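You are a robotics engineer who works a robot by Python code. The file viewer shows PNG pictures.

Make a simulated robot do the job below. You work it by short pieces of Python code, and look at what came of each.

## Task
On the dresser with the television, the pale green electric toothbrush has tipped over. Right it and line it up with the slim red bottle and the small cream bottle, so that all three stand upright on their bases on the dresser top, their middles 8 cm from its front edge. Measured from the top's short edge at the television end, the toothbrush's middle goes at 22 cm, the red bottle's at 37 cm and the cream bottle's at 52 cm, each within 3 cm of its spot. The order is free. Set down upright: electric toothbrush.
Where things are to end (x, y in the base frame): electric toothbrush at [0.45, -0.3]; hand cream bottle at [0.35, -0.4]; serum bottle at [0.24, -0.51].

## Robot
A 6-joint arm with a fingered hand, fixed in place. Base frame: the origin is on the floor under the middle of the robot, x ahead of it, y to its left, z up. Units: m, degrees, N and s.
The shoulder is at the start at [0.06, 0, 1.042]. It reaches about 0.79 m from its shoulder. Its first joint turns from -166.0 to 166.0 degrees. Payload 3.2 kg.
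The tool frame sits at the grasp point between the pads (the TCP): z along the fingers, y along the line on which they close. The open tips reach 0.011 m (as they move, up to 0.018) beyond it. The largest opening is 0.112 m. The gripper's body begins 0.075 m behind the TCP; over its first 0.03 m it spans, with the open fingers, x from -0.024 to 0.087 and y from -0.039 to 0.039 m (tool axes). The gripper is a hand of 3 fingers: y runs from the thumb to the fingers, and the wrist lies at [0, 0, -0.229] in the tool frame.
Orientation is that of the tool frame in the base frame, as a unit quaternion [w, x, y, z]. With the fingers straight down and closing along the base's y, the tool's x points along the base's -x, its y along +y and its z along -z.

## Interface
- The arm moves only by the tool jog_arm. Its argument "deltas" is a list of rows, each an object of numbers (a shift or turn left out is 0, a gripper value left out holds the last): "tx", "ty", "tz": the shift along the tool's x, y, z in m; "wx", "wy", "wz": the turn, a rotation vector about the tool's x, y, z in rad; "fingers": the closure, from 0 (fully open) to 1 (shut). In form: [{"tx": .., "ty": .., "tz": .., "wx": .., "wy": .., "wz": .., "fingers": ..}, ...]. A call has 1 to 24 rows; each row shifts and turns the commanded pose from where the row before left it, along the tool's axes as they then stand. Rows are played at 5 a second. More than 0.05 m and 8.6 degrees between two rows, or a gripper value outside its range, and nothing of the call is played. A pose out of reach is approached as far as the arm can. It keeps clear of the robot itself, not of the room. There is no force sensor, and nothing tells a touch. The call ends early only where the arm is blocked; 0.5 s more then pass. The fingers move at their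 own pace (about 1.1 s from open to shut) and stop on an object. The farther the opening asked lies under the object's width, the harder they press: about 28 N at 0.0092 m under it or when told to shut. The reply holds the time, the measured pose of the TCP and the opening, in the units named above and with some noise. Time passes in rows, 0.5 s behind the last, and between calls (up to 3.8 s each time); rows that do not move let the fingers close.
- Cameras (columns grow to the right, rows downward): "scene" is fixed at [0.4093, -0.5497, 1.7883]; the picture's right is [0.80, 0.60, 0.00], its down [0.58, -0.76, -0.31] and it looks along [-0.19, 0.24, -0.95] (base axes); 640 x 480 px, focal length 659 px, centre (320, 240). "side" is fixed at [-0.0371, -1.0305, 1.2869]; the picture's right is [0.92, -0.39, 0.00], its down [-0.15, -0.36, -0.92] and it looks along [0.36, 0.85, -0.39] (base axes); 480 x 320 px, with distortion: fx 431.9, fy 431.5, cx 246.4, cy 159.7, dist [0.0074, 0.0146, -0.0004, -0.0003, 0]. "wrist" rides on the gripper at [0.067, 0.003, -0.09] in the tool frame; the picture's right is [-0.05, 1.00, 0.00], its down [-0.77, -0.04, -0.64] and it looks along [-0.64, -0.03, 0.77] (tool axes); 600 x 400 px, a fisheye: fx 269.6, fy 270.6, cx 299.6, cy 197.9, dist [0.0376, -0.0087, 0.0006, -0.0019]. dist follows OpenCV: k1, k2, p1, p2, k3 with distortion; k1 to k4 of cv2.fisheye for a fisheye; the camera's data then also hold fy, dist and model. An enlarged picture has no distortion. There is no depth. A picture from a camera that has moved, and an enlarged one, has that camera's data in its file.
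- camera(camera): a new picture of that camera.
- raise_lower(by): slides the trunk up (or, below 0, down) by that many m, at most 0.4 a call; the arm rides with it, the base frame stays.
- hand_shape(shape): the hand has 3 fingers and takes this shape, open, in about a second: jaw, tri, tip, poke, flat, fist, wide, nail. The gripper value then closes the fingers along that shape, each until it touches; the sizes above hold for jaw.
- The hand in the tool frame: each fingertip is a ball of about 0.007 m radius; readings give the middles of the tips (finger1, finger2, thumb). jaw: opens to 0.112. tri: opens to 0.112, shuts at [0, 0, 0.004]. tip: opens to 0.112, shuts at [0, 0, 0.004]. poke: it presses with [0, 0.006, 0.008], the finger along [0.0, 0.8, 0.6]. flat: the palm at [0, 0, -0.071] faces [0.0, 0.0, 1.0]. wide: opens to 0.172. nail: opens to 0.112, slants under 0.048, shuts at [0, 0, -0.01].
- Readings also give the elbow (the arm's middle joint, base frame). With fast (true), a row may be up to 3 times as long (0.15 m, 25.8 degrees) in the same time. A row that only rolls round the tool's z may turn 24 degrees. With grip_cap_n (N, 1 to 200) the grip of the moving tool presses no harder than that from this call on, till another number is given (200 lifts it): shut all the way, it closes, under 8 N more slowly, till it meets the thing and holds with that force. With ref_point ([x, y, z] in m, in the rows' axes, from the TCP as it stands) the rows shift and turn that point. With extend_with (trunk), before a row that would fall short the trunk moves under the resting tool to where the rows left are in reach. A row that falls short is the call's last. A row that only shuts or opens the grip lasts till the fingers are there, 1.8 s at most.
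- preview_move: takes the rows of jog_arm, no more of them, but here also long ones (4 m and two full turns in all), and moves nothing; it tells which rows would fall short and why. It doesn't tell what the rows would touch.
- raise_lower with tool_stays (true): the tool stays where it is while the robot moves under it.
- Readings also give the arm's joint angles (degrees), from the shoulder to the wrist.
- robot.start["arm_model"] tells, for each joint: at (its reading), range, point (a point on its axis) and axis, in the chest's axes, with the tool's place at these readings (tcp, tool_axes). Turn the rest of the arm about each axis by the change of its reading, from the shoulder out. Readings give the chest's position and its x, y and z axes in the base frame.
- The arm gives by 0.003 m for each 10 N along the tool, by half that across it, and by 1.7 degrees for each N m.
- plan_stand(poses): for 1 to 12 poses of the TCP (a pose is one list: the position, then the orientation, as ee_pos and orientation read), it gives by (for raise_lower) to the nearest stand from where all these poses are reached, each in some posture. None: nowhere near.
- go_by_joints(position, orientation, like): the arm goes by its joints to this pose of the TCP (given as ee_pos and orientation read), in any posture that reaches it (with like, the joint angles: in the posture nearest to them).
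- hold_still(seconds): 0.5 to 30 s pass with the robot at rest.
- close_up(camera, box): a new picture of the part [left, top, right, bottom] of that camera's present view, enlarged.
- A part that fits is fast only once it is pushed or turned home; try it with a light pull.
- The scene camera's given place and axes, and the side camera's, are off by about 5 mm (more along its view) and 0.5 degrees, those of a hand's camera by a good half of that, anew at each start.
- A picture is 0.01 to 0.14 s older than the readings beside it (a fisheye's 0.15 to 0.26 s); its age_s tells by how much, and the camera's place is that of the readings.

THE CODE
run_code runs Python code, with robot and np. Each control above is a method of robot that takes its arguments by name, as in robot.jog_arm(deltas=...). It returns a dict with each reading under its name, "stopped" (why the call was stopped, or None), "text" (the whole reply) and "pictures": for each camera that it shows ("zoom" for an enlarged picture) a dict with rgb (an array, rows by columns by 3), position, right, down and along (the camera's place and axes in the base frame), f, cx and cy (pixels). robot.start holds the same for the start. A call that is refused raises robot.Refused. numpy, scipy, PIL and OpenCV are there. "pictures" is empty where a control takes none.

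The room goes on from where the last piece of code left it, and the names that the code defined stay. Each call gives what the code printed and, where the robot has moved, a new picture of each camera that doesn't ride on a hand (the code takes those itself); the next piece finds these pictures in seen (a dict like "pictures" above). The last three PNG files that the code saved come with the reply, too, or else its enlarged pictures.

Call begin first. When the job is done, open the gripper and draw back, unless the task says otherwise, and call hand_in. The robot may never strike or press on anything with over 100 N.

Request:
begin()

```text
The code runs in /workdir/runs/start0.
t: 0.0
ee_pos: [0.033, -0.3362, 1.1162]
orientation: [0.0, 0.0, 1.0, 0.0]
gripper_width: 0.1121
shape: jaw
fingertips: [[0.01, 0.0625, 0.005], [-0.0085, 0.0618, 0.005], [-0.0004, -0.0633, 0.0037]]
joint angles: [94.4, 7.9, 0.0, 86.2, -32.5, 103.8, 143.1]
elbow: [0.0546, -0.0751, 1.3301]
trunk travel left (down, up): [-0.525, 0.065]
chest position: [0.0002, -0.0002, 1.0419]
chest axes: [[1.0, 0.0, 0.0001], [0.0, 1.0, 0.0], [-0.0001, 0.0, 1.0]]
at 0 s; pictures: scene, side
```

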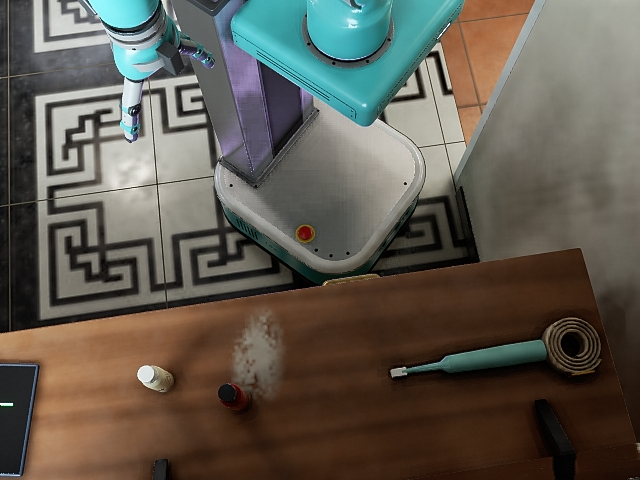

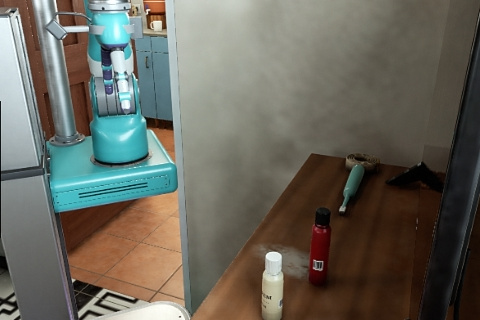

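```python
import json
from PIL import Image
s=robot.start
for k,v in s.items():
    if k!='pictures': print(k,v)
for k,p in s['pictures'].items():
    print(k,{a:b for a,b in p.items() if a!='rgb'})
    Image.fromarray(p['rgb']).resize((p['rgb'].shape[1]*2,p['rgb'].shape[0]*2),Image.LANCZOS).save(k+'.png')
r=robot.camera(camera='wrist')
p=r['pictures']['wrist']
print({a:b for a,b in p.items() if a!='rgb'})
Image.fromarray(p['rgb']).save('wrist.png')
```

```text
stopped None
text t: 0.0
ee_pos: [0.033, -0.3362, 1.1162]
orientation: [0.0, 0.0, 1.0, 0.0]
gripper_width: 0.1121
shape: jaw
fingertips: [[0.01, 0.0625, 0.005], [-0.0085, 0.0618, 0.005], [-0.0004, -0.0633, 0.0037]]
joint angles: [94.4, 7.9, 0.0, 86.2, -32.5, 103.8, 143.1]
elbow: [0.0546, -0.0751, 1.3301]
trunk travel left (down, up): [-0.525, 0.065]
chest position: [0.0002, -0.0002, 1.0419]
chest axes: [[1.0, 0.0, 0.0001], [0.0, 1.0, 0.0], [-0.0001, 0.0, 1.0]]
t 0.0
ee_pos [0.033, -0.3362, 1.1162]
orientation [0.0, 0.0, 1.0, 0.0]
gripper_width 0.1121
shape jaw
fingertips [[0.01, 0.0625, 0.005], [-0.0085, 0.0618, 0.005], [-0.0004, -0.0633, 0.0037]]
joint angles [94.4, 7.9, 0.0, 86.2, -32.5, 103.8, 143.1]
elbow [0.0546, -0.0751, 1.3301]
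trunk travel left (down, up) [-0.525, 0.065]
chest position [0.0002, -0.0002, 1.0419]
chest axes [[1.0, 0.0, 0.0001], [0.0, 1.0, 0.0], [-0.0001, 0.0, 1.0]]
arm_model {'at': [94.41, 7.91, 0.0, 86.16, -32.5, 103.79, 143.1], 'range': [[-164.0, 164.0], [-84.0, 118.0], [0.0, 0.0], [2.0, 147.0], [-164.0, 164.0], [-164.0, 164.0], [-172.0, 172.0]], 'point': [[0.0601, 0.0, -0.1522], [0.0601, 0.0, 0.0001], [0.0591, -0.0122, 0.0879], [0.0544, -0.0741, 0.2884], [0.0478, -0.1596, 0.3162], [0.0342, -0.3363, 0.3036], [0.0342, -0.3363, 0.2336]], 'axis': [[-0.0001, 0.0, -1.0], [0.997, -0.0768, -0.0001], [0.0, 0.0, 0.0], [0.997, -0.0768, -0.0001], [-0.0767, -0.9945, -0.0709], [0.6923, -0.5207, -0.4996], [0.0005, -0.0006, -1.0]], 'slides': [False, False, False, False, False, False, False], 'tcp': [0.0343, -0.3364, 0.0749], 'tool_axes': [[-1.0, 0.0006, -0.0005], [0.0006, 1.0, -0.0006], [0.0005, -0.0006, -1.0]]}
scene {'position': array([ 0.4093, -0.5497,  1.7883]), 'right': array([0.7962, 0.605 , 0.    ]), 'down': array([ 0.576, -0.758, -0.306]), 'along': array([-0.1851,  0.2436, -0.952 ]), 'f': 659.4, 'cx': 320.0, 'cy': 240.0, 'age_s': 0.033}
wrist {'position': array([-0.0342, -0.3342,  1.2071]), 'right': array([ 4.670e-02,  9.989e-01, -4.000e-04]), 'down': array([ 0.7714, -0.0357,  0.6354]), 'along': array([ 0.6347, -0.03  , -0.7722]), 'f': 269.6, 'cx': 299.6, 'cy': 197.9, 'fy': 270.6, 'dist': array([ 0.0376, -0.0087,  0.0006, -0.0019]), 'model': 'fisheye', 'age_s': 0.189}
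side {'position': array([-0.0371, -1.0305,  1.2869]), 'right': array([ 0.9216, -0.3881,  0.    ]), 'down': array([-0.1509, -0.3584, -0.9213]), 'along': array([ 0.3576,  0.8491, -0.3889]), 'f': 431.9, 'cx': 246.4, 'cy': 159.7, 'fy': 431.5, 'dist': array([ 0.0074,  0.0146, -0.0004, -0.0003,  0.    ]), 'model': 'radial', 'age_s': 0.047}
{'position': array([-0.0342, -0.3342,  1.2071]), 'right': array([ 4.670e-02,  9.989e-01, -4.000e-04]), 'down': array([ 0.7714, -0.0357,  0.6354]), 'along': array([ 0.6347, -0.03  , -0.7722]), 'f': 269.6, 'cx': 299.6, 'cy': 197.9, 'fy': 270.6, 'dist': array([ 0.0376, -0.0087,  0.0006, -0.0019]), 'model': 'fisheye', 'age_s': 0.189}
at 0 s; pictures: scene.png, side.png, wrist.png
```

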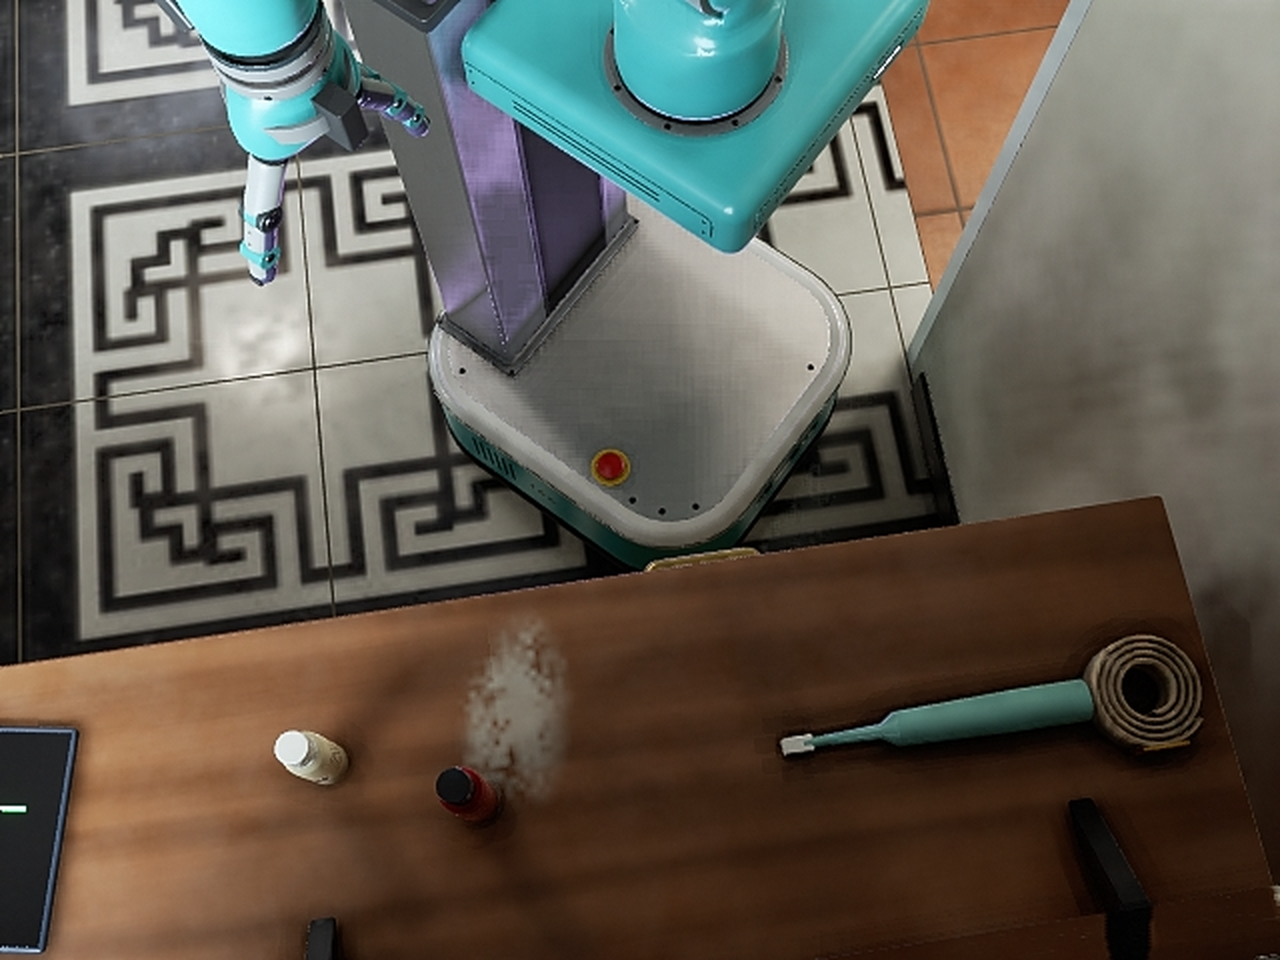

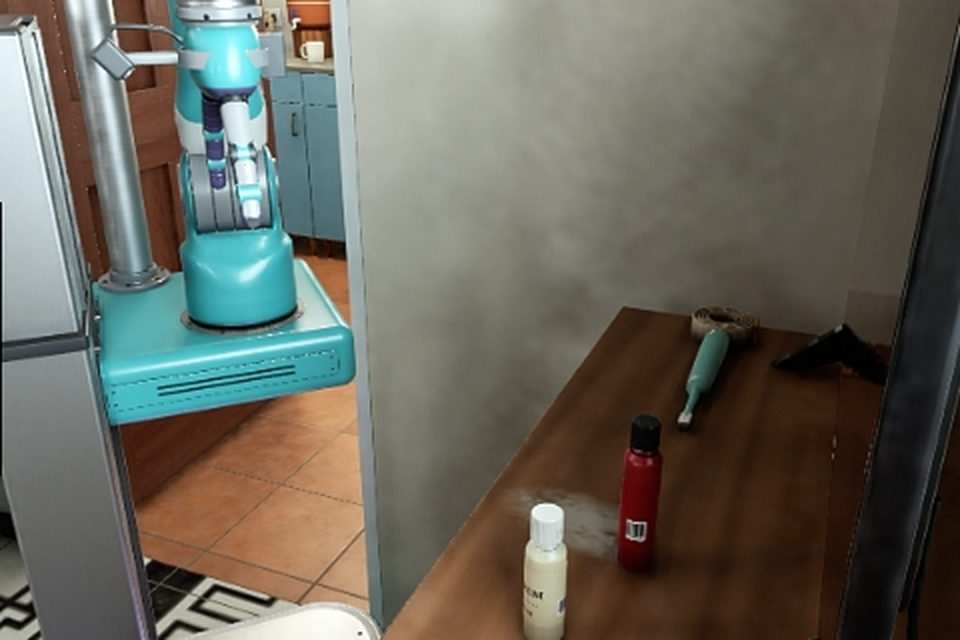

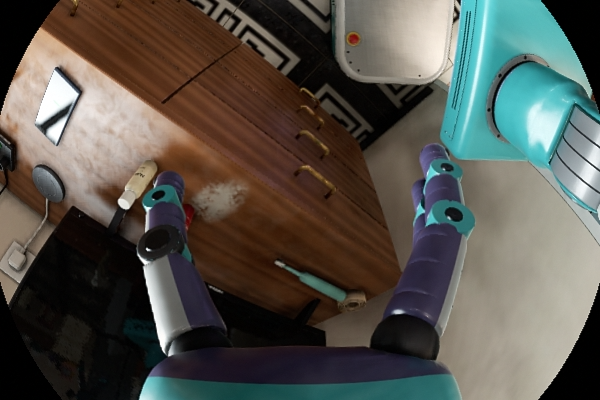

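```python
def zoom(cam,box,name):
    r=robot.close_up(camera=cam,box=box)
    p=r['pictures']['zoom']
    Image.fromarray(p['rgb']).save(name+'.png')
    print(name,p['rgb'].shape,{a:b for a,b in p.items() if a!='rgb'})
    return p
z1=zoom('scene',[370,270,630,465],'z1')
z2=zoom('scene',[110,310,290,445],'z2')
z3=zoom('side',[220,130,480,320],'z3')
```

```text
z1 (480, 640, 3) {'position': array([ 0.4093, -0.5497,  1.7883]), 'right': array([0.7962, 0.605 , 0.    ]), 'down': array([ 0.576, -0.758, -0.306]), 'along': array([-0.1851,  0.2436, -0.952 ]), 'f': 1623.1, 'cx': -123.1, 'cy': -73.8, 'age_s': 0.033}
z2 (480, 640, 3) {'position': array([ 0.4093, -0.5497,  1.7883]), 'right': array([0.7962, 0.605 , 0.    ]), 'down': array([ 0.576, -0.758, -0.306]), 'along': array([-0.1851,  0.2436, -0.952 ]), 'f': 2344.5, 'cx': 746.7, 'cy': -248.9, 'age_s': 0.033}
z3 (320, 480, 3) {'position': array([-0.0371, -1.0305,  1.2869]), 'right': array([ 0.9216, -0.3881,  0.    ]), 'down': array([-0.1509, -0.3584, -0.9213]), 'along': array([ 0.3576,  0.8491, -0.3889]), 'f': 727.2, 'cx': 67.0, 'cy': 50.0, 'age_s': 0.047}
at 0 s; pictures: z1.png, z2.png, z3.png
```

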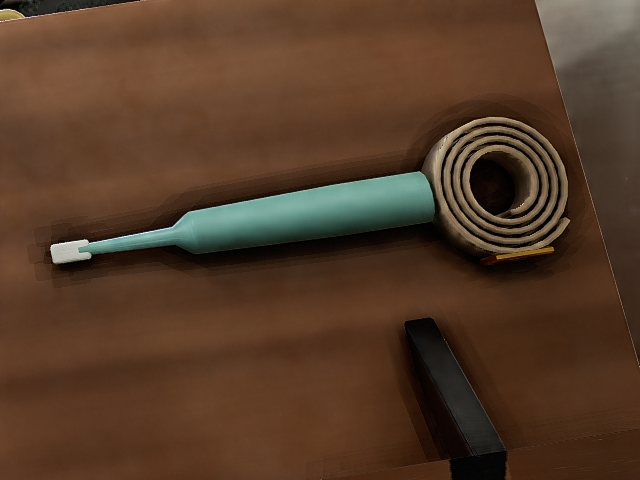

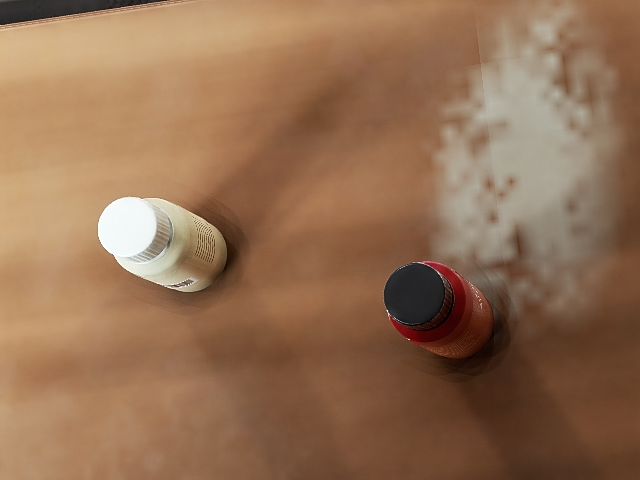

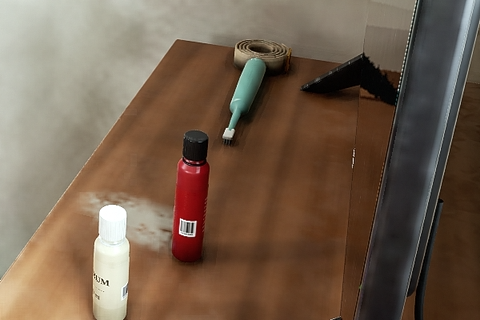

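```python
import cv2
from scipy.spatial.transform import Rotation as Rot
np.set_printoptions(precision=4,suppress=True)
def ray(p,u,v):
    fx=p['f']; fy=p.get('fy',fx)
    K=np.array([[fx,0,p['cx']],[0,fy,p['cy']],[0,0,1.]])
    pt=np.array([[[u,v]]],float)
    m=p.get('model')
    if m=='fisheye':
        x,y=(u-p['cx'])/fx,(v-p['cy'])/fy
        td=np.hypot(x,y); t=td; k=p['dist']
        for i in range(30):
            t=td/(1+k[0]*t**2+k[1]*t**4+k[2]*t**6+k[3]*t**8)
        c=np.array([np.sin(t)*x/td,np.sin(t)*y/td,np.cos(t)])
    elif m=='radial':
        x,y=cv2.undistortPoints(pt,K,np.array(p['dist']))[0,0]; c=np.array([x,y,1])
    else:
        c=np.array([(u-p['cx'])/fx,(v-p['cy'])/fy,1])
    d=c[0]*p['right']+c[1]*p['down']+c[2]*p['along']
    return np.array(p['position']),d/np.linalg.norm(d)
def proj(p,X):
    X=np.array(X,float)-p['position']
    c=np.array([X@p['right'],X@p['down'],X@p['along']])
    fx=p['f']; fy=p.get('fy',fx); m=p.get('model')
    if m=='fisheye':
        r=np.hypot(c[0],c[1]); t=np.arctan2(r,c[2]); k=p['dist']
        td=t*(1+k[0]*t**2+k[1]*t**4+k[2]*t**6+k[3]*t**8)
        return np.array([p['cx']+fx*td*c[0]/r,p['cy']+fy*td*c[1]/r])
    x,y=c[0]/c[2],c[1]/c[2]
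    if m=='radial':
        k=p['dist']; r2=x*x+y*y; s=1+k[0]*r2+k[1]*r2*r2
        x,y=x*s+2*k[2]*x*y+k[3]*(r2+2*x*x),y*s+k[2]*(r2+2*y*y)+2*k[3]*x*y
    return np.array([p['cx']+fx*x,p['cy']+fy*y])
def tri(*obs):
    A=np.zeros((3,3));b=np.zeros(3);rs=[]
    for p,u,v in obs:
        o,d=ray(p,u,v);M=np.eye(3)-np.outer(d,d);A+=M;b+=M@o;rs.append((o,M))
    X=np.linalg.solve(A,b)
    return X,np.array([np.linalg.norm(M@(X-o)) for o,M in rs])
def onz(p,u,v,z):
    o,d=ray(p,u,v);return o+d*(z-o[2])/d[2]
S=s['pictures']['scene'];D=s['pictures']['side']
print('corner',tri((S,581,248),(z3,177,39)))
print('redcap',tri((z2,414,292),(z3,196,135)))
print('creamcap',tri((z2,127,226),(z3,113,211)))
print('head',tri((z1,70,252),(z3,229,133)))
print('belt',tri((z1,505,183),(z3,263,47)))
print('foot',tri((z1,420,322),(z3,303,87)))
```

```text
corner (array([ 0.5491, -0.0854,  0.8442]), array([0.0058, 0.0058]))
redcap (array([ 0.279 , -0.5643,  0.9741]), array([0.0015, 0.0015]))
creamcap (array([ 0.1794, -0.6077,  0.9508]), array([0.0005, 0.0005]))
head (array([ 0.4347, -0.4016,  0.8579]), array([0.0029, 0.0029]))
belt (array([ 0.6092, -0.2267,  0.8743]), array([0.0057, 0.0057]))
foot (array([ 0.6165, -0.3133,  0.8457]), array([0.0049, 0.0049]))
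at 0 s; pictures: none, as the robot has not moved
```

```python
for zt in (0.835,0.845,0.85):
    c=onz(S,581,248,zt); e=onz(S,0,333,zt); b=onz(S,636,440,zt)
    u=(e-c)/np.linalg.norm(e-c); n=np.array([-u[1],u[0],0])
    print(zt,'corner',c,'u',u,'n',n,'short',(b-c)/np.linalg.norm(b-c))
    for d in (.22,.37,.52): print('  ',c+u*d+n*.08)
    print(' side corner',onz(z3,177,39,zt),onz(z3,0,280,zt))
    print(' tb base',onz(z1,428,197,zt+.015),'neck',onz(z1,190,232,zt+.015),'head',onz(z1,52,254,zt+.015))
    print(' side tb',onz(z3,256,65,zt+.015),onz(z3,239,107,zt+.015),onz(z3,227,137,zt+.015))
    print(' red base', onz(z2,457,322,zt),onz(z3,187,253,zt), 'cream', onz(z2,193,258,zt))
print(robot.plan_stand(poses=[[0.52,-0.31,0.87,0,0,1,0]]))
```

```text
0.835 corner [ 0.546 -0.077  0.835] u [-0.6975 -0.7166  0.    ] n [ 0.7166 -0.6975  0.    ] short [ 0.7183 -0.6958  0.    ]
   [ 0.4499 -0.2905  0.835 ]
   [ 0.3453 -0.398   0.835 ]
   [ 0.2406 -0.5055  0.835 ]
 side corner [ 0.5646 -0.0714  0.835 ] [ 0.1123 -0.518   0.835 ]
 tb base [ 0.5789 -0.248   0.85  ] neck [ 0.4809 -0.3476  0.85  ] head [ 0.4251 -0.4055  0.85  ]
 side tb [ 0.5991 -0.237   0.85  ] [ 0.497  -0.3396  0.85  ] [ 0.4376 -0.3995  0.85  ]
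 red base [ 0.2763 -0.5643  0.835 ] [ 0.2899 -0.5514  0.835 ] cream [ 0.1765 -0.6088  0.835 ]
0.845 corner [ 0.5446 -0.082   0.845 ] u [-0.6975 -0.7166  0.    ] n [ 0.7166 -0.6975  0.    ] short [ 0.7183 -0.6958  0.    ]
   [ 0.4484 -0.2954  0.845 ]
   [ 0.3438 -0.4029  0.845 ]
   [ 0.2392 -0.5104  0.845 ]
 side corner [ 0.5513 -0.0926  0.845 ] [ 0.109  -0.5294  0.845 ]
 tb base [ 0.5771 -0.2512  0.86  ] neck [ 0.4801 -0.3497  0.86  ] head [ 0.425  -0.4071  0.86  ]
 side tb [ 0.5846 -0.2552  0.86  ] [ 0.4848 -0.3554  0.86  ] [ 0.4267 -0.414   0.86  ]
 red base [ 0.2777 -0.5642  0.845 ] [ 0.2827 -0.562   0.845 ] cream [ 0.179  -0.6082  0.845 ]
0.85 corner [ 0.5438 -0.0845  0.85  ] u [-0.6975 -0.7166  0.    ] n [ 0.7166 -0.6975  0.    ] short [ 0.7183 -0.6958  0.    ]
   [ 0.4477 -0.2979  0.85  ]
   [ 0.3431 -0.4054  0.85  ]
   [ 0.2385 -0.5129  0.85  ]
 side corner [ 0.5447 -0.1032  0.85  ] [ 0.1074 -0.535   0.85  ]
 tb base [ 0.5762 -0.2528  0.865 ] neck [ 0.4797 -0.3508  0.865 ] head [ 0.4249 -0.4078  0.865 ]
 side tb [ 0.5773 -0.2642  0.865 ] [ 0.4787 -0.3633  0.865 ] [ 0.4213 -0.4212  0.865 ]
 red base [ 0.2784 -0.5641  0.85  ] [ 0.2791 -0.5673  0.85  ] cream [ 0.1802 -0.6079  0.85  ]
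{'stopped': None, 'text': 'by: None', 'by': None, 'pictures': {}}
at 0 s; pictures: scene, side
```

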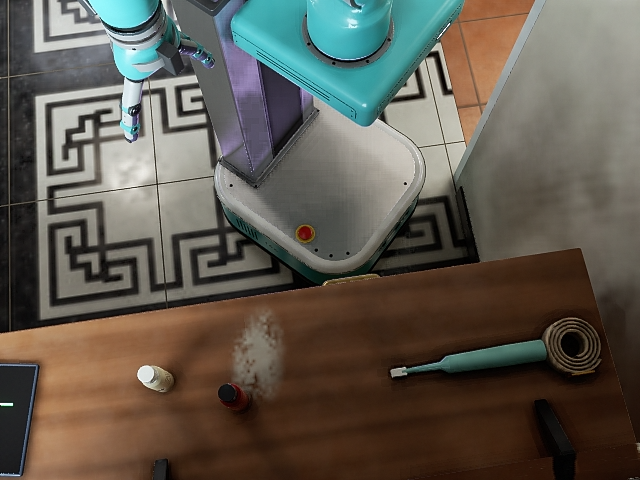

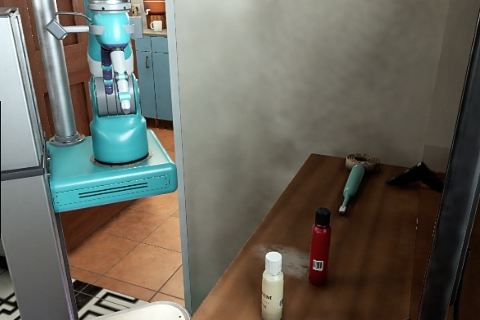

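```python
from scipy.optimize import least_squares
AM=s['arm_model']
ZT=0.846
C0=np.array([0.5455,-0.084,ZT]); U=np.array([-0.6975,-0.7166,0]); N=np.array([0.7166,-0.6975,0]); Z=np.array([0,0,1.])
U/=np.linalg.norm(U);N/=np.linalg.norm(N)
def W(a,d,h): return C0+a*U+d*N+h*Z
def toD(X): X=np.array(X)-C0; return np.array([X@U,X@N,X@Z])
def q2R(q): return Rot.from_quat([q[1],q[2],q[3],q[0]]).as_matrix()
def R2q(R): q=Rot.from_matrix(R).as_quat(); return [float(q[3]),float(q[0]),float(q[1]),float(q[2])]
def fk(q,chest=1.0419):
    R=np.eye(3);t=np.zeros(3);pts=[]
    for i in range(7):
        p=np.array(AM['point'][i]);ax=np.array(AM['axis'][i])
        pts.append(R@p+t+[0,0,chest])
        if np.linalg.norm(ax)<.5: continue
        Ri=Rot.from_rotvec(ax/np.linalg.norm(ax)*np.radians(q[i]-AM['at'][i])).as_matrix()
        t=R@(p-Ri@p)+t;R=R@Ri
    return R@np.array(AM['tcp'])+t+[0,0,chest],R@np.array(AM['tool_axes']).T,pts
idx=[0,1,3,4,5,6]
lo=np.array([AM['range'][i][0] for i in idx]);hi=np.array([AM['range'][i][1] for i in idx])
def full(x): q=np.zeros(7);q[idx]=x;return q
def ik(P,R,q0,chest=1.0419):
    def f(x):
        p,r,_=fk(full(x),chest)
        return np.r_[p-P,0.2*Rot.from_matrix(r@R.T).as_rotvec()]
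    x0=np.clip(np.array(q0)[idx],lo+.01,hi-.01)
    o=least_squares(f,x0,bounds=(lo,hi),max_nfev=60)
    return full(o.x),np.linalg.norm(o.fun)
def allik(P,R,chest=1.0419,n=14):
    out=[];rng=np.random.default_rng(0)
    for i in range(n):
        x=rng.uniform(lo,hi);x[0]=45;x[1]=30;x[2]=80
        q,e=ik(P,R,full(x),chest)
        if e<1e-3 and not any(np.abs(q-o).max()<2 for o in out): out.append(q)
    return out
def frame(z,x):
    z=np.array(z,float);z/=np.linalg.norm(z);x=np.array(x,float);x=x-z*(x@z);x/=np.linalg.norm(x)
    return np.c_[x,np.cross(z,x),z]
def Rx(ax,deg): return Rot.from_rotvec(np.array(ax)*np.radians(deg)).as_matrix()
print('shoulder',toD([0.06,0,1.042]),'start',toD(s['ee_pos']))
print('platform corner',toD(onz(S,370,120,0.86)), tri((S,370,112),(D,176,166)))
print('wall end',toD(onz(S,455,182,0.)),toD(onz(S,478,262,0.)))
def graspR(pitch,roll):
    # pitch: lean of the wrist toward +U; roll: lean toward the robot, about the brush axis
    R=frame(-Z*np.cos(np.radians(pitch))-U*np.sin(np.radians(pitch)),U)
    return Rx(U,roll*np.sign(np.cross(U,-Z)@N))@R
for pitch,roll in [(0,0),(0,10),(15,0),(15,8),(20,10),(25,5),(0,15)]:
    R=graspR(pitch,roll);P=W(.17,.141,.017)
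    print(pitch,roll,'wrist',toD(P-R[:,2]*.229),[np.round(q) for q in allik(P,R)])
for pitch in (0,15,25):
    R=frame(N*np.cos(np.radians(pitch))-Z*np.sin(np.radians(pitch)),Z);P=W(.22,.08,.075)
    print('place',pitch,[np.round(q) for q in allik(P,R)])
```

```text
shoulder [ 0.2784 -0.4065  0.196 ] start [ 0.5382 -0.1913  0.2702]
platform corner [ 0.2773 -0.2519  0.014 ] (array([ 0.1701, -0.1056,  0.8779]), array([0.0022, 0.0022]))
wall end [-0.0746 -0.4589 -0.846 ] [-0.0874 -0.2105 -0.846 ]
0 0 wrist [0.17  0.141 0.246] [array([ 33.,  75.,   0.,  20., -32., 102., 160.]), array([ 33.,  81.,   0.,   8., -36., 111., 155.]), array([  33.,   75.,    0.,   20., -148., -102.,   43.])]
0 10 wrist [0.17   0.1012 0.2425] []
15 0 wrist [0.2293 0.141  0.2382] [array([ 39.,  69.,   0.,  36., -11.,  89., 155.]), array([  39.,   69.,    0.,   36., -138.,  -89.,   27.])]
15 8 wrist [0.2293 0.1102 0.236 ] [array([ 39.,  59.,   0.,  58.,  -0.,  65., 158.]), array([  39.,   59.,    0.,   58., -145.,  -65.,   13.])]
20 10 wrist [0.2483 0.1036 0.2289] [array([ 41.,  57.,   0.,  62.,   8.,  61., 151.]), array([  41.,   57.,    0.,   62., -139.,  -61.,    4.])]
25 5 wrist [0.2668 0.1229 0.2238] [array([ 43.,  63.,   0.,  52.,   8.,  74., 147.]), array([  43.,   63.,    0.,   52., -131.,  -74.,    8.])]
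0 15 wrist [0.17   0.0817 0.2382] []
place 0 [array([  31.,   55.,    0.,  132.,  152.,  119., -129.]), array([  31.,   55.,    0.,  132.,   53., -119.,  132.])]
place 15 [array([ 32.,  42.,   0., 135.,  37., -85., 114.])]
place 25 [array([ 32.,  35.,   0., 133.,  30., -62., 104.])]
at 0 s; pictures: none, as the robot has not moved
```

```python
st=dict(s); 
def upd(r):
    global st
    st=r
    return r
def cur(): return np.array(st['ee_pos']),q2R(st['orientation'])
def chest(): return st['chest position'][2]
def show(r=None):
    r=r or st
    P=np.array(r['ee_pos']);R=q2R(r['orientation'])
    M=np.array([U,N,Z])
    print('t',r['t'],'stopped',r.get('stopped'),'D',toD(P),'z',M@R[:,2],'x',M@R[:,0],'w',r['gripper_width'],'q',r['joint angles'],'chest',r['chest position'][2])
def interp(P0,R0,P1,R1,step=.02,ang=5):
    w=Rot.from_matrix(R0.T@R1).as_rotvec()
    n=int(max(1,np.ceil(np.linalg.norm(P1-P0)/step),np.ceil(np.degrees(np.linalg.norm(w))/ang)))
    return [(P0+(P1-P0)*i/n,R0@Rot.from_rotvec(w*i/n).as_matrix()) for i in range(1,n+1)]
def torows(P0,R0,poses):
    rows=[]
    for P,R in poses:
        t=R0.T@(P-P0);w=Rot.from_matrix(R0.T@R).as_rotvec()
        rows.append(dict(tx=float(t[0]),ty=float(t[1]),tz=float(t[2]),wx=float(w[0]),wy=float(w[1]),wz=float(w[2])))
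        P0,R0=P,R
    return rows
def track(poses,q0=None,ch=None):
    q=np.array(q0 if q0 is not None else st['joint angles'],float);out=[]
    for P,R in poses:
        q,e=ik(P,R,q,ch or chest());out.append((q,e))
    return out
def jpath(q0,q1,n,ch=None):
    return [fk(np.array(q0)+(np.array(q1)-np.array(q0))*i/n,ch or chest()) for i in range(n+1)]
def wrist(name=None,scale=2):
    p=robot.camera(camera='wrist')['pictures']['wrist']
    if name: Image.fromarray(p['rgb']).resize((600*scale,400*scale),Image.LANCZOS).save(name+'.png')
    return p
Rg=graspR(18,8)
Pv=W(.24,.04,.20)
qv,e=ik(Pv,Rg,[39,59,0,58,-145,-65,13]);print(qv,e)
for P,R,pts in jpath(st['joint angles'],qv,10): print(toD(P),toD(pts[5]),toD(P+R@[.087,0,-.09]))
for Pq in [W(.22,.08,.15),W(.2,.141,.1),W(.17,.141,.017)]:
    print(ik(Pq,Rg,[39,59,0,58,-145,-65,13]))
```

```text
[  48.673    25.0946    0.       79.7109 -136.3941  -82.7337   12.0366] 1.8569290158866511e-09
[ 0.5372 -0.1903  0.2707] [ 0.5374 -0.1904  0.4994] [ 0.5979 -0.2528  0.3606]
[ 0.6109 -0.1758  0.2802] [ 0.5256 -0.1642  0.4921] [ 0.6545 -0.1951  0.3959]
[ 0.665  -0.1296  0.3155] [ 0.5112 -0.1387  0.4846] [ 0.6659 -0.1098  0.4391]
[ 0.6829 -0.056   0.3613] [ 0.4942 -0.1142  0.4768] [ 0.6265 -0.0183  0.4665]
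[0.6558 0.031  0.4003] [ 0.4746 -0.0908  0.4687] [0.5503 0.0543 0.4636]
[0.5863 0.1117 0.4183] [ 0.4526 -0.069   0.4604] [0.4634 0.0916 0.4301]
[0.4886 0.1672 0.4072] [ 0.4282 -0.0488  0.4519] [0.3922 0.0929 0.3782]
[0.3847 0.1847 0.3679] [ 0.4017 -0.0307  0.4431] [0.3517 0.0716 0.3254]
[0.298  0.1619 0.3097] [ 0.3731 -0.0147  0.4341] [0.3407 0.0467 0.2858]
[0.2473 0.108  0.2479] [ 0.3427 -0.0012  0.4248] [0.3456 0.0323 0.2646]
[0.24 0.04 0.2 ] [0.3107 0.0097 0.4154] [0.3506 0.0318 0.2581]
(array([  45.7784,   35.1958,    0.    ,   73.7292, -138.2306,  -76.7033,
         11.1496]), np.float64(1.0041798192176059e-10))
(array([  43.38  ,   52.6926,    0.    ,   51.8489, -137.6127,  -80.8873,
         16.6157]), np.float64(4.1102992547614776e-11))
(array([  40.0626,   58.6857,    0.    ,   58.2791, -141.04  ,  -65.2029,
          9.6985]), np.float64(7.209032517418461e-11))
at 0 s; pictures: none, as the robot has not moved
```

```python
Pm=W(.45,-.14,.25)
qm,e=ik(Pm,Rg,qv);print(qm,e)
for P,R,pts in jpath(st['joint angles'],qm,10): print(toD(P),toD(pts[5]),toD(P+R@[.087,0,-.09]))
for q,e in track(interp(Pm,Rg,Pv,Rg,.05),qm): print(q,e)
print('TV bottom edge',toD(onz(S,500,460,ZT+.05)), toD(onz(S,500,460,ZT+.5)))
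```

```text
[  89.9737    8.1677    0.       93.2532 -128.9173 -104.6984  -16.424 ] 1.9750371111685063e-13
[ 0.5372 -0.1903  0.2707] [ 0.5374 -0.1904  0.4994] [ 0.5979 -0.2528  0.3606]
[ 0.6259 -0.2004  0.2861] [ 0.5359 -0.1882  0.496 ] [ 0.6668 -0.2197  0.4028]
[ 0.6955 -0.1858  0.3303] [ 0.5344 -0.1861  0.4926] [ 0.6914 -0.1615  0.453 ]
[ 0.733  -0.1458  0.3852] [ 0.5329 -0.1839  0.4892] [ 0.6709 -0.0962  0.482 ]
[ 0.7325 -0.0879  0.4311] [ 0.5313 -0.1819  0.4858] [ 0.6229 -0.0466  0.4751]
[ 0.697  -0.027   0.4518] [ 0.5296 -0.1798  0.4824] [ 0.5726 -0.0283  0.4378]
[0.6369 0.0194 0.4398] [ 0.528  -0.1778  0.479 ] [ 0.5403 -0.0417  0.3889]
[0.5677 0.0354 0.3984] [ 0.5262 -0.1759  0.4756] [ 0.5325 -0.0736  0.3479]
[0.5057 0.0119 0.3403] [ 0.5244 -0.174   0.4722] [ 0.5422 -0.1067  0.324 ]
[ 0.464  -0.0502  0.2843] [ 0.5226 -0.1721  0.4688] [ 0.5553 -0.1307  0.3138]
[ 0.45 -0.14  0.25] [ 0.5207 -0.1703  0.4654] [ 0.5606 -0.1482  0.3081]
[  82.1518    8.1142    0.       95.1406 -130.4789  -99.0246  -12.3293] 4.589966444887514e-09
[  74.428     9.3178    0.       95.4003 -131.9271  -93.8788   -7.8712] 6.033538994639871e-15
[  67.0665   11.7101    0.       94.0362 -133.2812  -89.445    -3.191 ] 1.2674435011965683e-14
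[  60.2622   15.1913    0.       91.0266 -134.5161  -85.9504    1.6576] 8.085979106814862e-14
[  54.1219   19.6664    0.       86.3056 -135.5807  -83.6295    6.7001] 3.8169115001385807e-13
[  48.673    25.0946    0.       79.7109 -136.3941  -82.7337   12.0366] 1.9575882449527843e-11
TV bottom edge [0.2017 0.2713 0.05  ] [0.3162 0.2491 0.5   ]
at 0 s; pictures: none, as the robot has not moved
```

```python
r=upd(robot.go_by_joints(position=Pm.tolist(),orientation=R2q(Rg),like=qm.tolist()));show()
w0=wrist('w0')
```

```text
t 5.0 stopped None D [ 0.4498 -0.1395  0.2502] z [-0.3056  0.1329 -0.9428] x [ 0.9522  0.0465 -0.3021] w 0.1121 q [89.9, 8.0, 0.0, 93.4, -129.2, -104.4, -16.7] chest 1.0419
at 5 s; pictures: scene, side, w0.png
```

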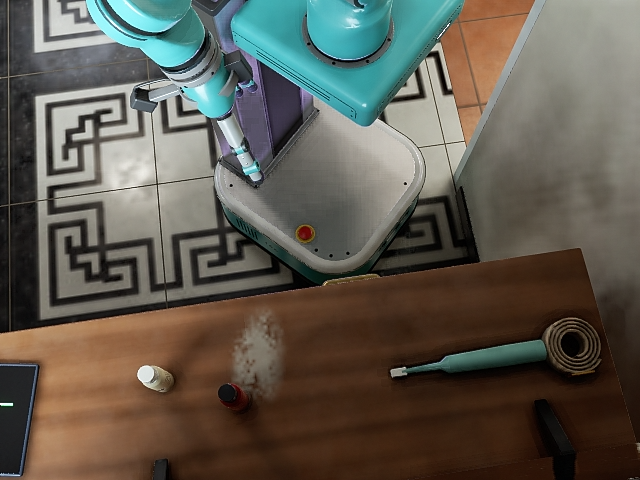

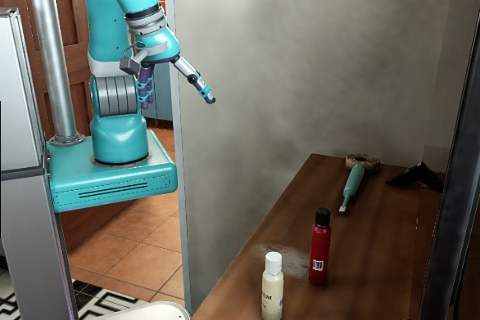

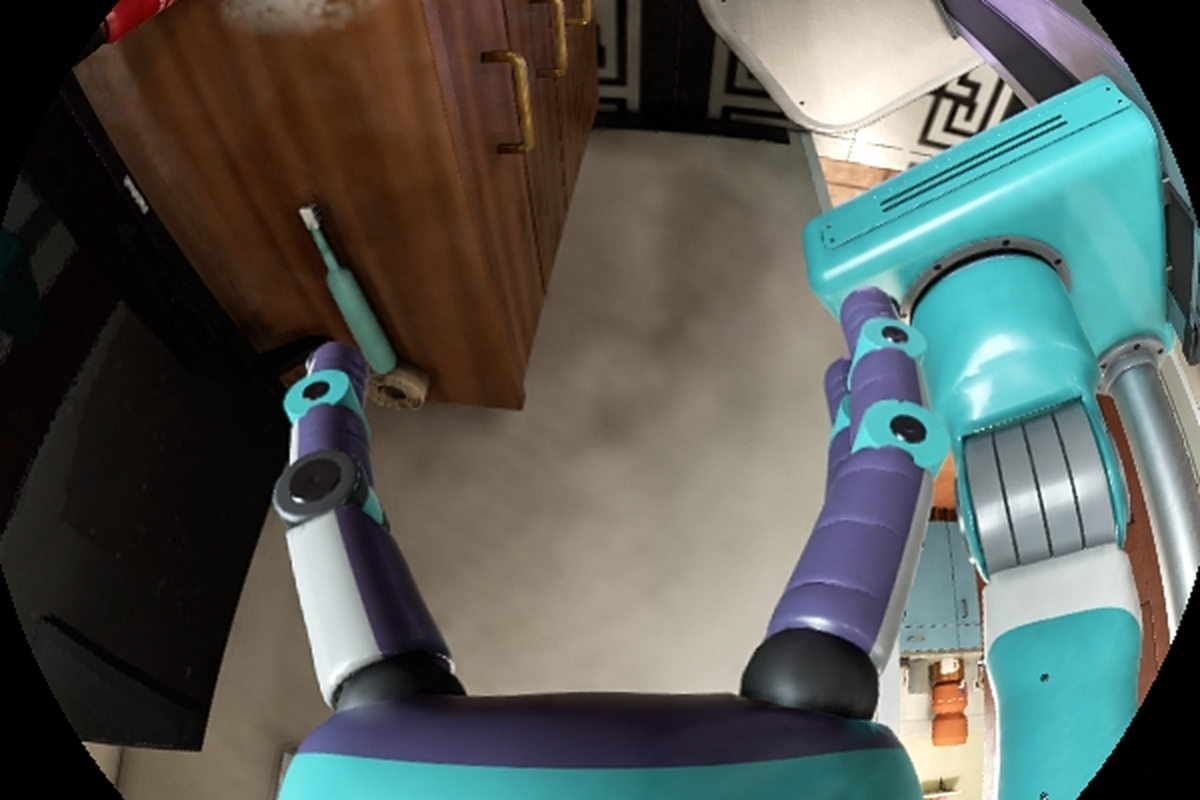

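```python
def play(poses,fingers=None,P0R0=None,**kw):
    P0,R0=P0R0 or cur()
    rows=torows(P0,R0,poses)
    if fingers is not None:
        for row in rows: row['fingers']=fingers
    for i in range(0,len(rows),24):
        r=upd(robot.jog_arm(deltas=rows[i:i+24],**kw))
        if r['stopped']: print('STOPPED',r['text']);break
    P,R=cur()
    print('err mm',(toD(P)-toD(poses[-1][0]))*1000,'deg',np.degrees(Rot.from_matrix(R@poses[-1][1].T).magnitude()).round(2))
    show();return r
def go(P1,R1=None,step=.02,ang=5,**kw):
    P0,R0=cur()
    if R1 is None: R1=R0
    return play(interp(P0,R0,np.array(P1),R1,step,ang),**kw)
r=go(W(.30,.05,.20),Rg)
print(r['text'])
robot.hold_still(seconds=.5)
w1=wrist('w1')
```

```text
err mm [3.1326 0.0042 1.1   ] deg 0.46
t 8.1 stopped None D [0.3031 0.05   0.2011] z [-0.3106  0.1305 -0.9415] x [ 0.9505  0.0356 -0.3086] w 0.1121 q [56.7, 29.5, 0.0, 72.3, -133.5, -89.9, 8.5] chest 1.0419
t: 8.1
ee_pos: [0.3699, -0.3361, 1.0471]
orientation: [0.171, -0.39, 0.905, -0.001]
gripper_width: 0.1121
shape: jaw
fingertips: [[0.0099, 0.0624, 0.0046], [-0.0099, 0.0629, 0.0041], [0.0006, -0.0636, 0.0042]]
joint angles: [56.7, 29.5, 0.0, 72.3, -133.5, -89.9, 8.5]
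elbow: [0.1555, -0.1459, 1.2853]
joints allow a turn about the tool's z of: [160.0, -180.0]
trunk travel left (down, up): [-0.525, 0.065]
chest position: [0.0001, -0.0003, 1.0419]
chest axes: [[1.0, 0.0, 0.0002], [0.0, 1.0, 0.0], [-0.0002, 0.0, 1.0]]
at 9 s; pictures: scene, side, w1.png
```

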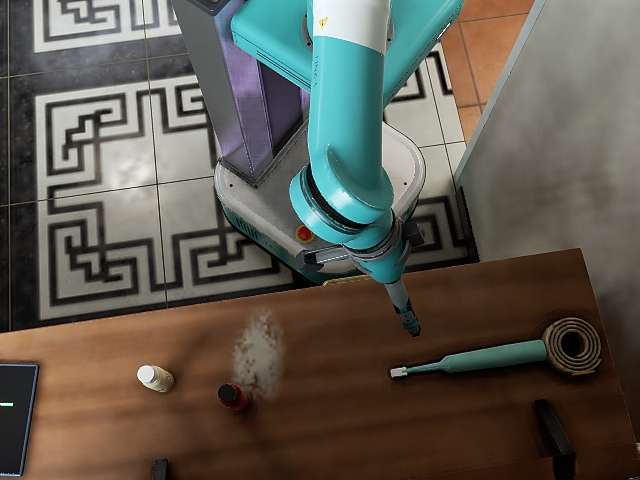

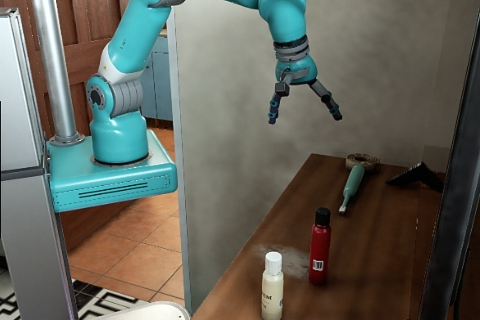

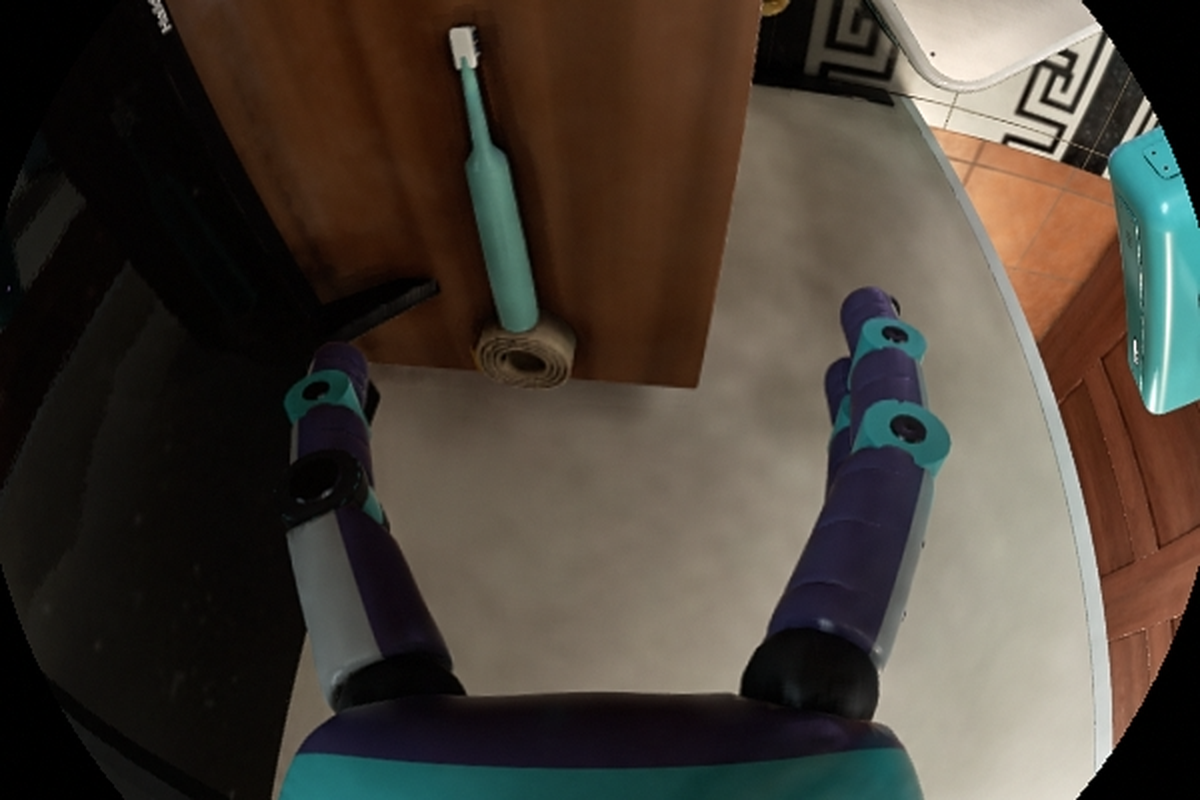

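```python
wz1=zoom('wrist',[150,0,390,210],'wz1')
r=go(W(.28,.135,.10),Rg)
upd(robot.hold_still(seconds=.5));show()
w2=wrist('w2')
wz2=zoom('wrist',[180,0,420,220],'wz2')
```

```text
wz1 (600, 600, 3) {'position': array([ 0.2965, -0.3946,  1.1095]), 'right': array([-0.6739,  0.7285, -0.1231]), 'down': array([0.3179, 0.4364, 0.8417]), 'along': array([ 0.6669,  0.528 , -0.5257]), 'f': 510.5, 'cx': 385.7, 'cy': 541.6, 'age_s': 0.184}
err mm [-2.676  -0.9888  0.3   ] deg 0.36
t 10.5 stopped None D [0.2773 0.134  0.1003] z [-0.3101  0.1321 -0.9415] x [ 0.9507  0.0493 -0.3062] w 0.1121 q [52.0, 52.5, 0.0, 52.2, -135.6, -84.3, 9.2] chest 1.0419
t 11.0 stopped None D [0.2775 0.1342 0.1003] z [-0.3101  0.1321 -0.9415] x [ 0.9507  0.0493 -0.3062] w 0.1121 q [52.0, 52.4, 0.0, 52.3, -135.6, -84.2, 9.1] chest 1.0419
wz2 (600, 600, 3) {'position': array([ 0.3756, -0.436 ,  1.0093]), 'right': array([-0.683 ,  0.7195, -0.1258]), 'down': array([0.3133, 0.4441, 0.8394]), 'along': array([ 0.6598,  0.5339, -0.5288]), 'f': 519.5, 'cx': 298.6, 'cy': 523.7, 'age_s': 0.203}
at 11 s; pictures: scene, side, wz1.png, w2.png, wz2.png
```

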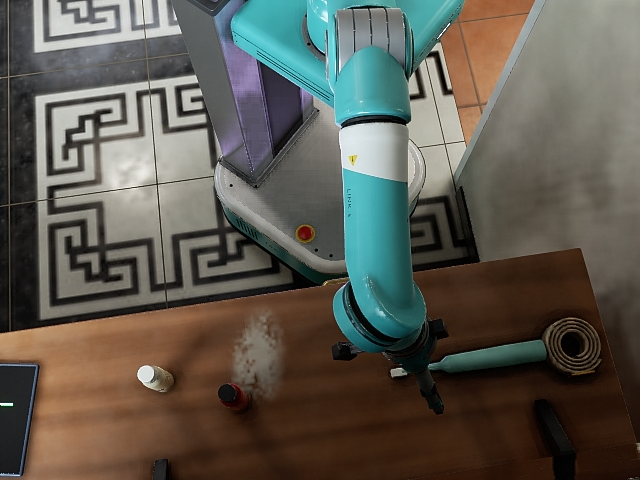

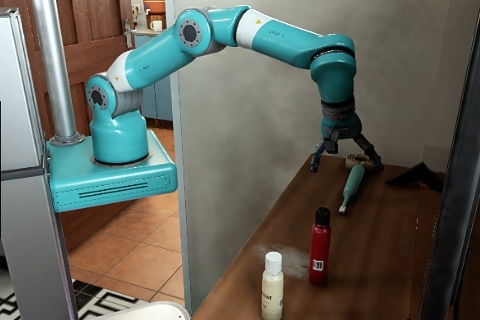

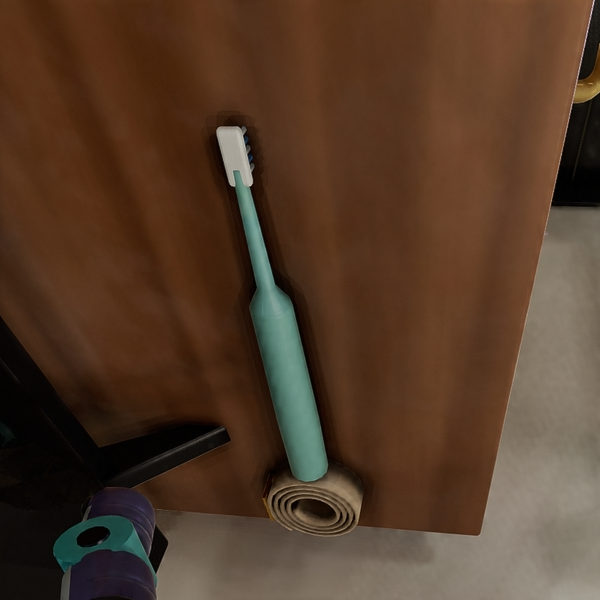

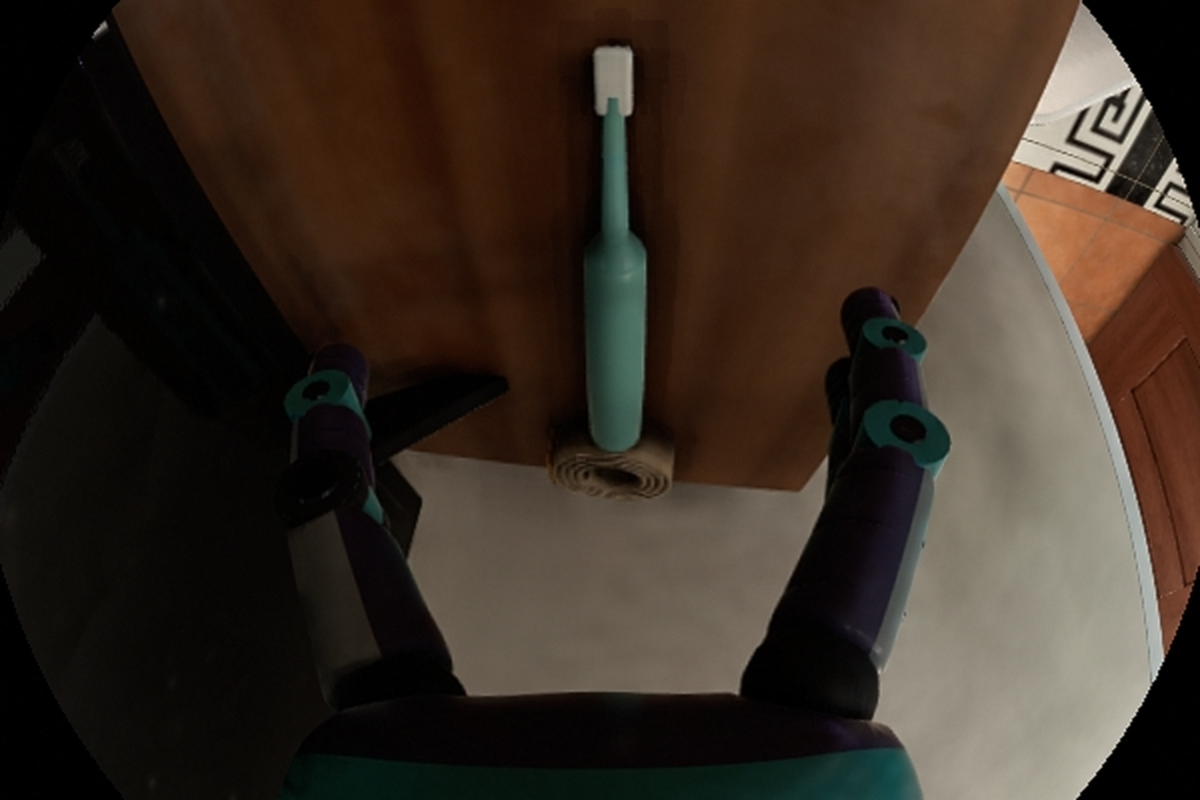

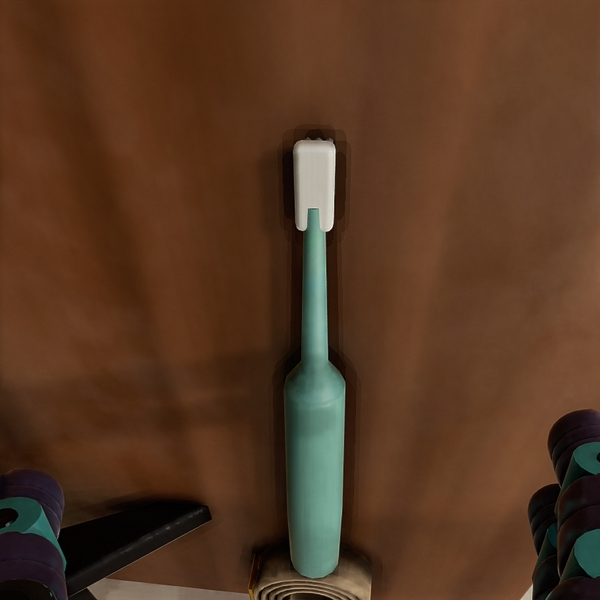

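```python
def T(name,*o):
    X,e=tri(*o);print(name,toD(X),e*1000);return X
T('neck-head joint',(wz1,236.5,170.5),(wz2,313.5,208.5))
T('neck-head joint3',(wz1,236.5,170.5),(wz2,313.5,208.5),(z1,78,250))
T('corner',(wz1,479,535),(w2,798/2-.25,491/2-.25),(w0,523/2-.25,409/2-.25))
T('corner+S',(wz1,479,535),(w2,798/2-.25,491/2-.25),(w0,523/2-.25,409/2-.25),(S,581,248))
T('foot tip',(wz1,230,440),(wz2,211,518))
T('belt hole',(wz1,316,509),(w2,614/2,477/2),(z1,505,183))
for h in (0.012,0.016,0.020):
    print(h)
    for nm,p,pts in [('wz1',wz1,[(251,315),(293,307),(288,460),(326,455)]),('wz2',wz2,[(284,395),(346,395),(289,545),(340,545)]),('z1',z1,[(190,211),(195,253),(424,171),(434,222)])]:
        X=[toD(onz(p,u,v,ZT+h)) for u,v in pts]
        print(' ',nm,(X[0]+X[1])/2,np.linalg.norm(X[0]-X[1]).round(4),(X[2]+X[3])/2,np.linalg.norm(X[2]-X[3]).round(4))
```

```text
neck-head joint [0.2963 0.1415 0.0134] [0.1062 0.1062]
neck-head joint3 [0.3003 0.1395 0.021 ] [1.4979 1.1559 1.2468]
corner [-0.0078  0.005  -0.0052] [1.5244 1.1383 2.5132]
corner+S [-0.0016  0.0034 -0.0016] [2.4424 3.9217 2.5055 5.5186]
foot tip [ 0.1056  0.2099 -0.0012] [0.6347 0.6347]
belt hole [0.0584 0.1422 0.027 ] [1.1295 1.9114 3.0206]
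0.012
  wz1 [0.2272 0.1429 0.012 ] 0.0264 [0.1049 0.1456 0.012 ] 0.0325
  wz2 [0.2255 0.1423 0.012 ] 0.0246 [0.1077 0.1442 0.012 ] 0.0305
  z1 [0.2342 0.1385 0.012 ] 0.0237 [0.0964 0.1388 0.012 ] 0.0292
0.016
  wz1 [0.2298 0.1412 0.016 ] 0.026 [0.1095 0.1439 0.016 ] 0.0319
  wz2 [0.2293 0.1418 0.016 ] 0.024 [0.1147 0.1436 0.016 ] 0.0297
  z1 [0.235  0.1388 0.016 ] 0.0236 [0.0978 0.1392 0.016 ] 0.0291
0.02
  wz1 [0.2325 0.1395 0.02  ] 0.0256 [0.1142 0.1422 0.02  ] 0.0314
  wz2 [0.2332 0.1413 0.02  ] 0.0233 [0.1216 0.1431 0.02  ] 0.0289
  z1 [0.2359 0.1392 0.02  ] 0.0235 [0.0993 0.1396 0.02  ] 0.0289
at 11 s; pictures: none, as the robot has not moved
```

```python
for f in (0.3,0.45,0.55,0.65,0.75,0.85):
    r=upd(robot.jog_arm(deltas=[{'fingers':f}]))
    print(f,r['gripper_width'],r['fingertips'],toD(r['ee_pos']))
    if f==0.75:
        w3=wrist('w3'); zz=zoom('side',[270,90,420,220],'zz')
r=upd(robot.jog_arm(deltas=[{'fingers':0.5}]));print(r['gripper_width'],r['fingertips'])
for pitch,roll in [(0,5),(5,5),(8,4),(10,3)]:
    print(pitch,roll,ik(W(.168,.142,.02),graspR(pitch,roll),st['joint angles']))
```

```text
0.3 0.0777 [[0.0098, 0.046, 0.0051], [-0.0102, 0.0446, 0.0052], [-0.0005, -0.046, 0.004]] [0.2776 0.1341 0.1004]
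0.45 0.0606 [[0.0102, 0.037, 0.005], [-0.0098, 0.0366, 0.005], [-0.0002, -0.0377, 0.0036]] [0.2776 0.1341 0.1004]
0.55 0.0493 [[0.0102, 0.0314, 0.0034], [-0.0098, 0.0308, 0.0038], [-0.0002, -0.032, 0.0023]] [0.2776 0.1341 0.1004]
0.65 0.039 [[0.0094, 0.0258, 0.0041], [-0.0098, 0.026, 0.0031], [-0.0001, -0.0274, 0.0033]] [0.2776 0.1341 0.1004]
0.75 0.0261 [[0.0102, 0.0202, 0.005], [-0.01, 0.0205, 0.0054], [-0.0007, -0.0211, 0.0043]] [0.2776 0.1341 0.1004]
zz (320, 480, 3) {'position': array([-0.0371, -1.0305,  1.2869]), 'right': array([ 0.9216, -0.3881,  0.    ]), 'down': array([-0.1509, -0.3584, -0.9213]), 'along': array([ 0.3576,  0.8491, -0.3889]), 'f': 1062.7, 'cx': -2.5, 'cy': 171.5, 'age_s': 0.037}
0.85 0.0169 [[0.0102, 0.0149, 0.0036], [-0.0095, 0.0148, 0.0044], [0.0004, -0.0169, 0.0029]] [0.2776 0.1341 0.1004]
0.0552 [[0.0108, 0.0338, 0.0043], [-0.0099, 0.0333, 0.0049], [-0.0005, -0.0345, 0.004]]
0 5 (array([  32.4351,   64.0046,    0.    ,   43.7047, -158.4398,  -79.6991,
         34.8345]), np.float64(2.8837170325156104e-09))
5 5 (array([  34.5222,   62.7382,    0.    ,   46.5348, -153.8792,  -76.7396,
         29.391 ]), np.float64(1.4012032634794075e-12))
8 4 (array([  35.8433,   63.5783,    0.    ,   45.0176, -149.7452,  -78.5544,
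         27.4724]), np.float64(9.995173139457815e-13))
10 3 (array([  36.731 ,   64.741 ,    0.    ,   42.8156, -146.6009,  -81.0429,
         26.9462]), np.float64(2.4995970469013986e-10))
at 19 s; pictures: scene, side, w3.png, zz.png
```

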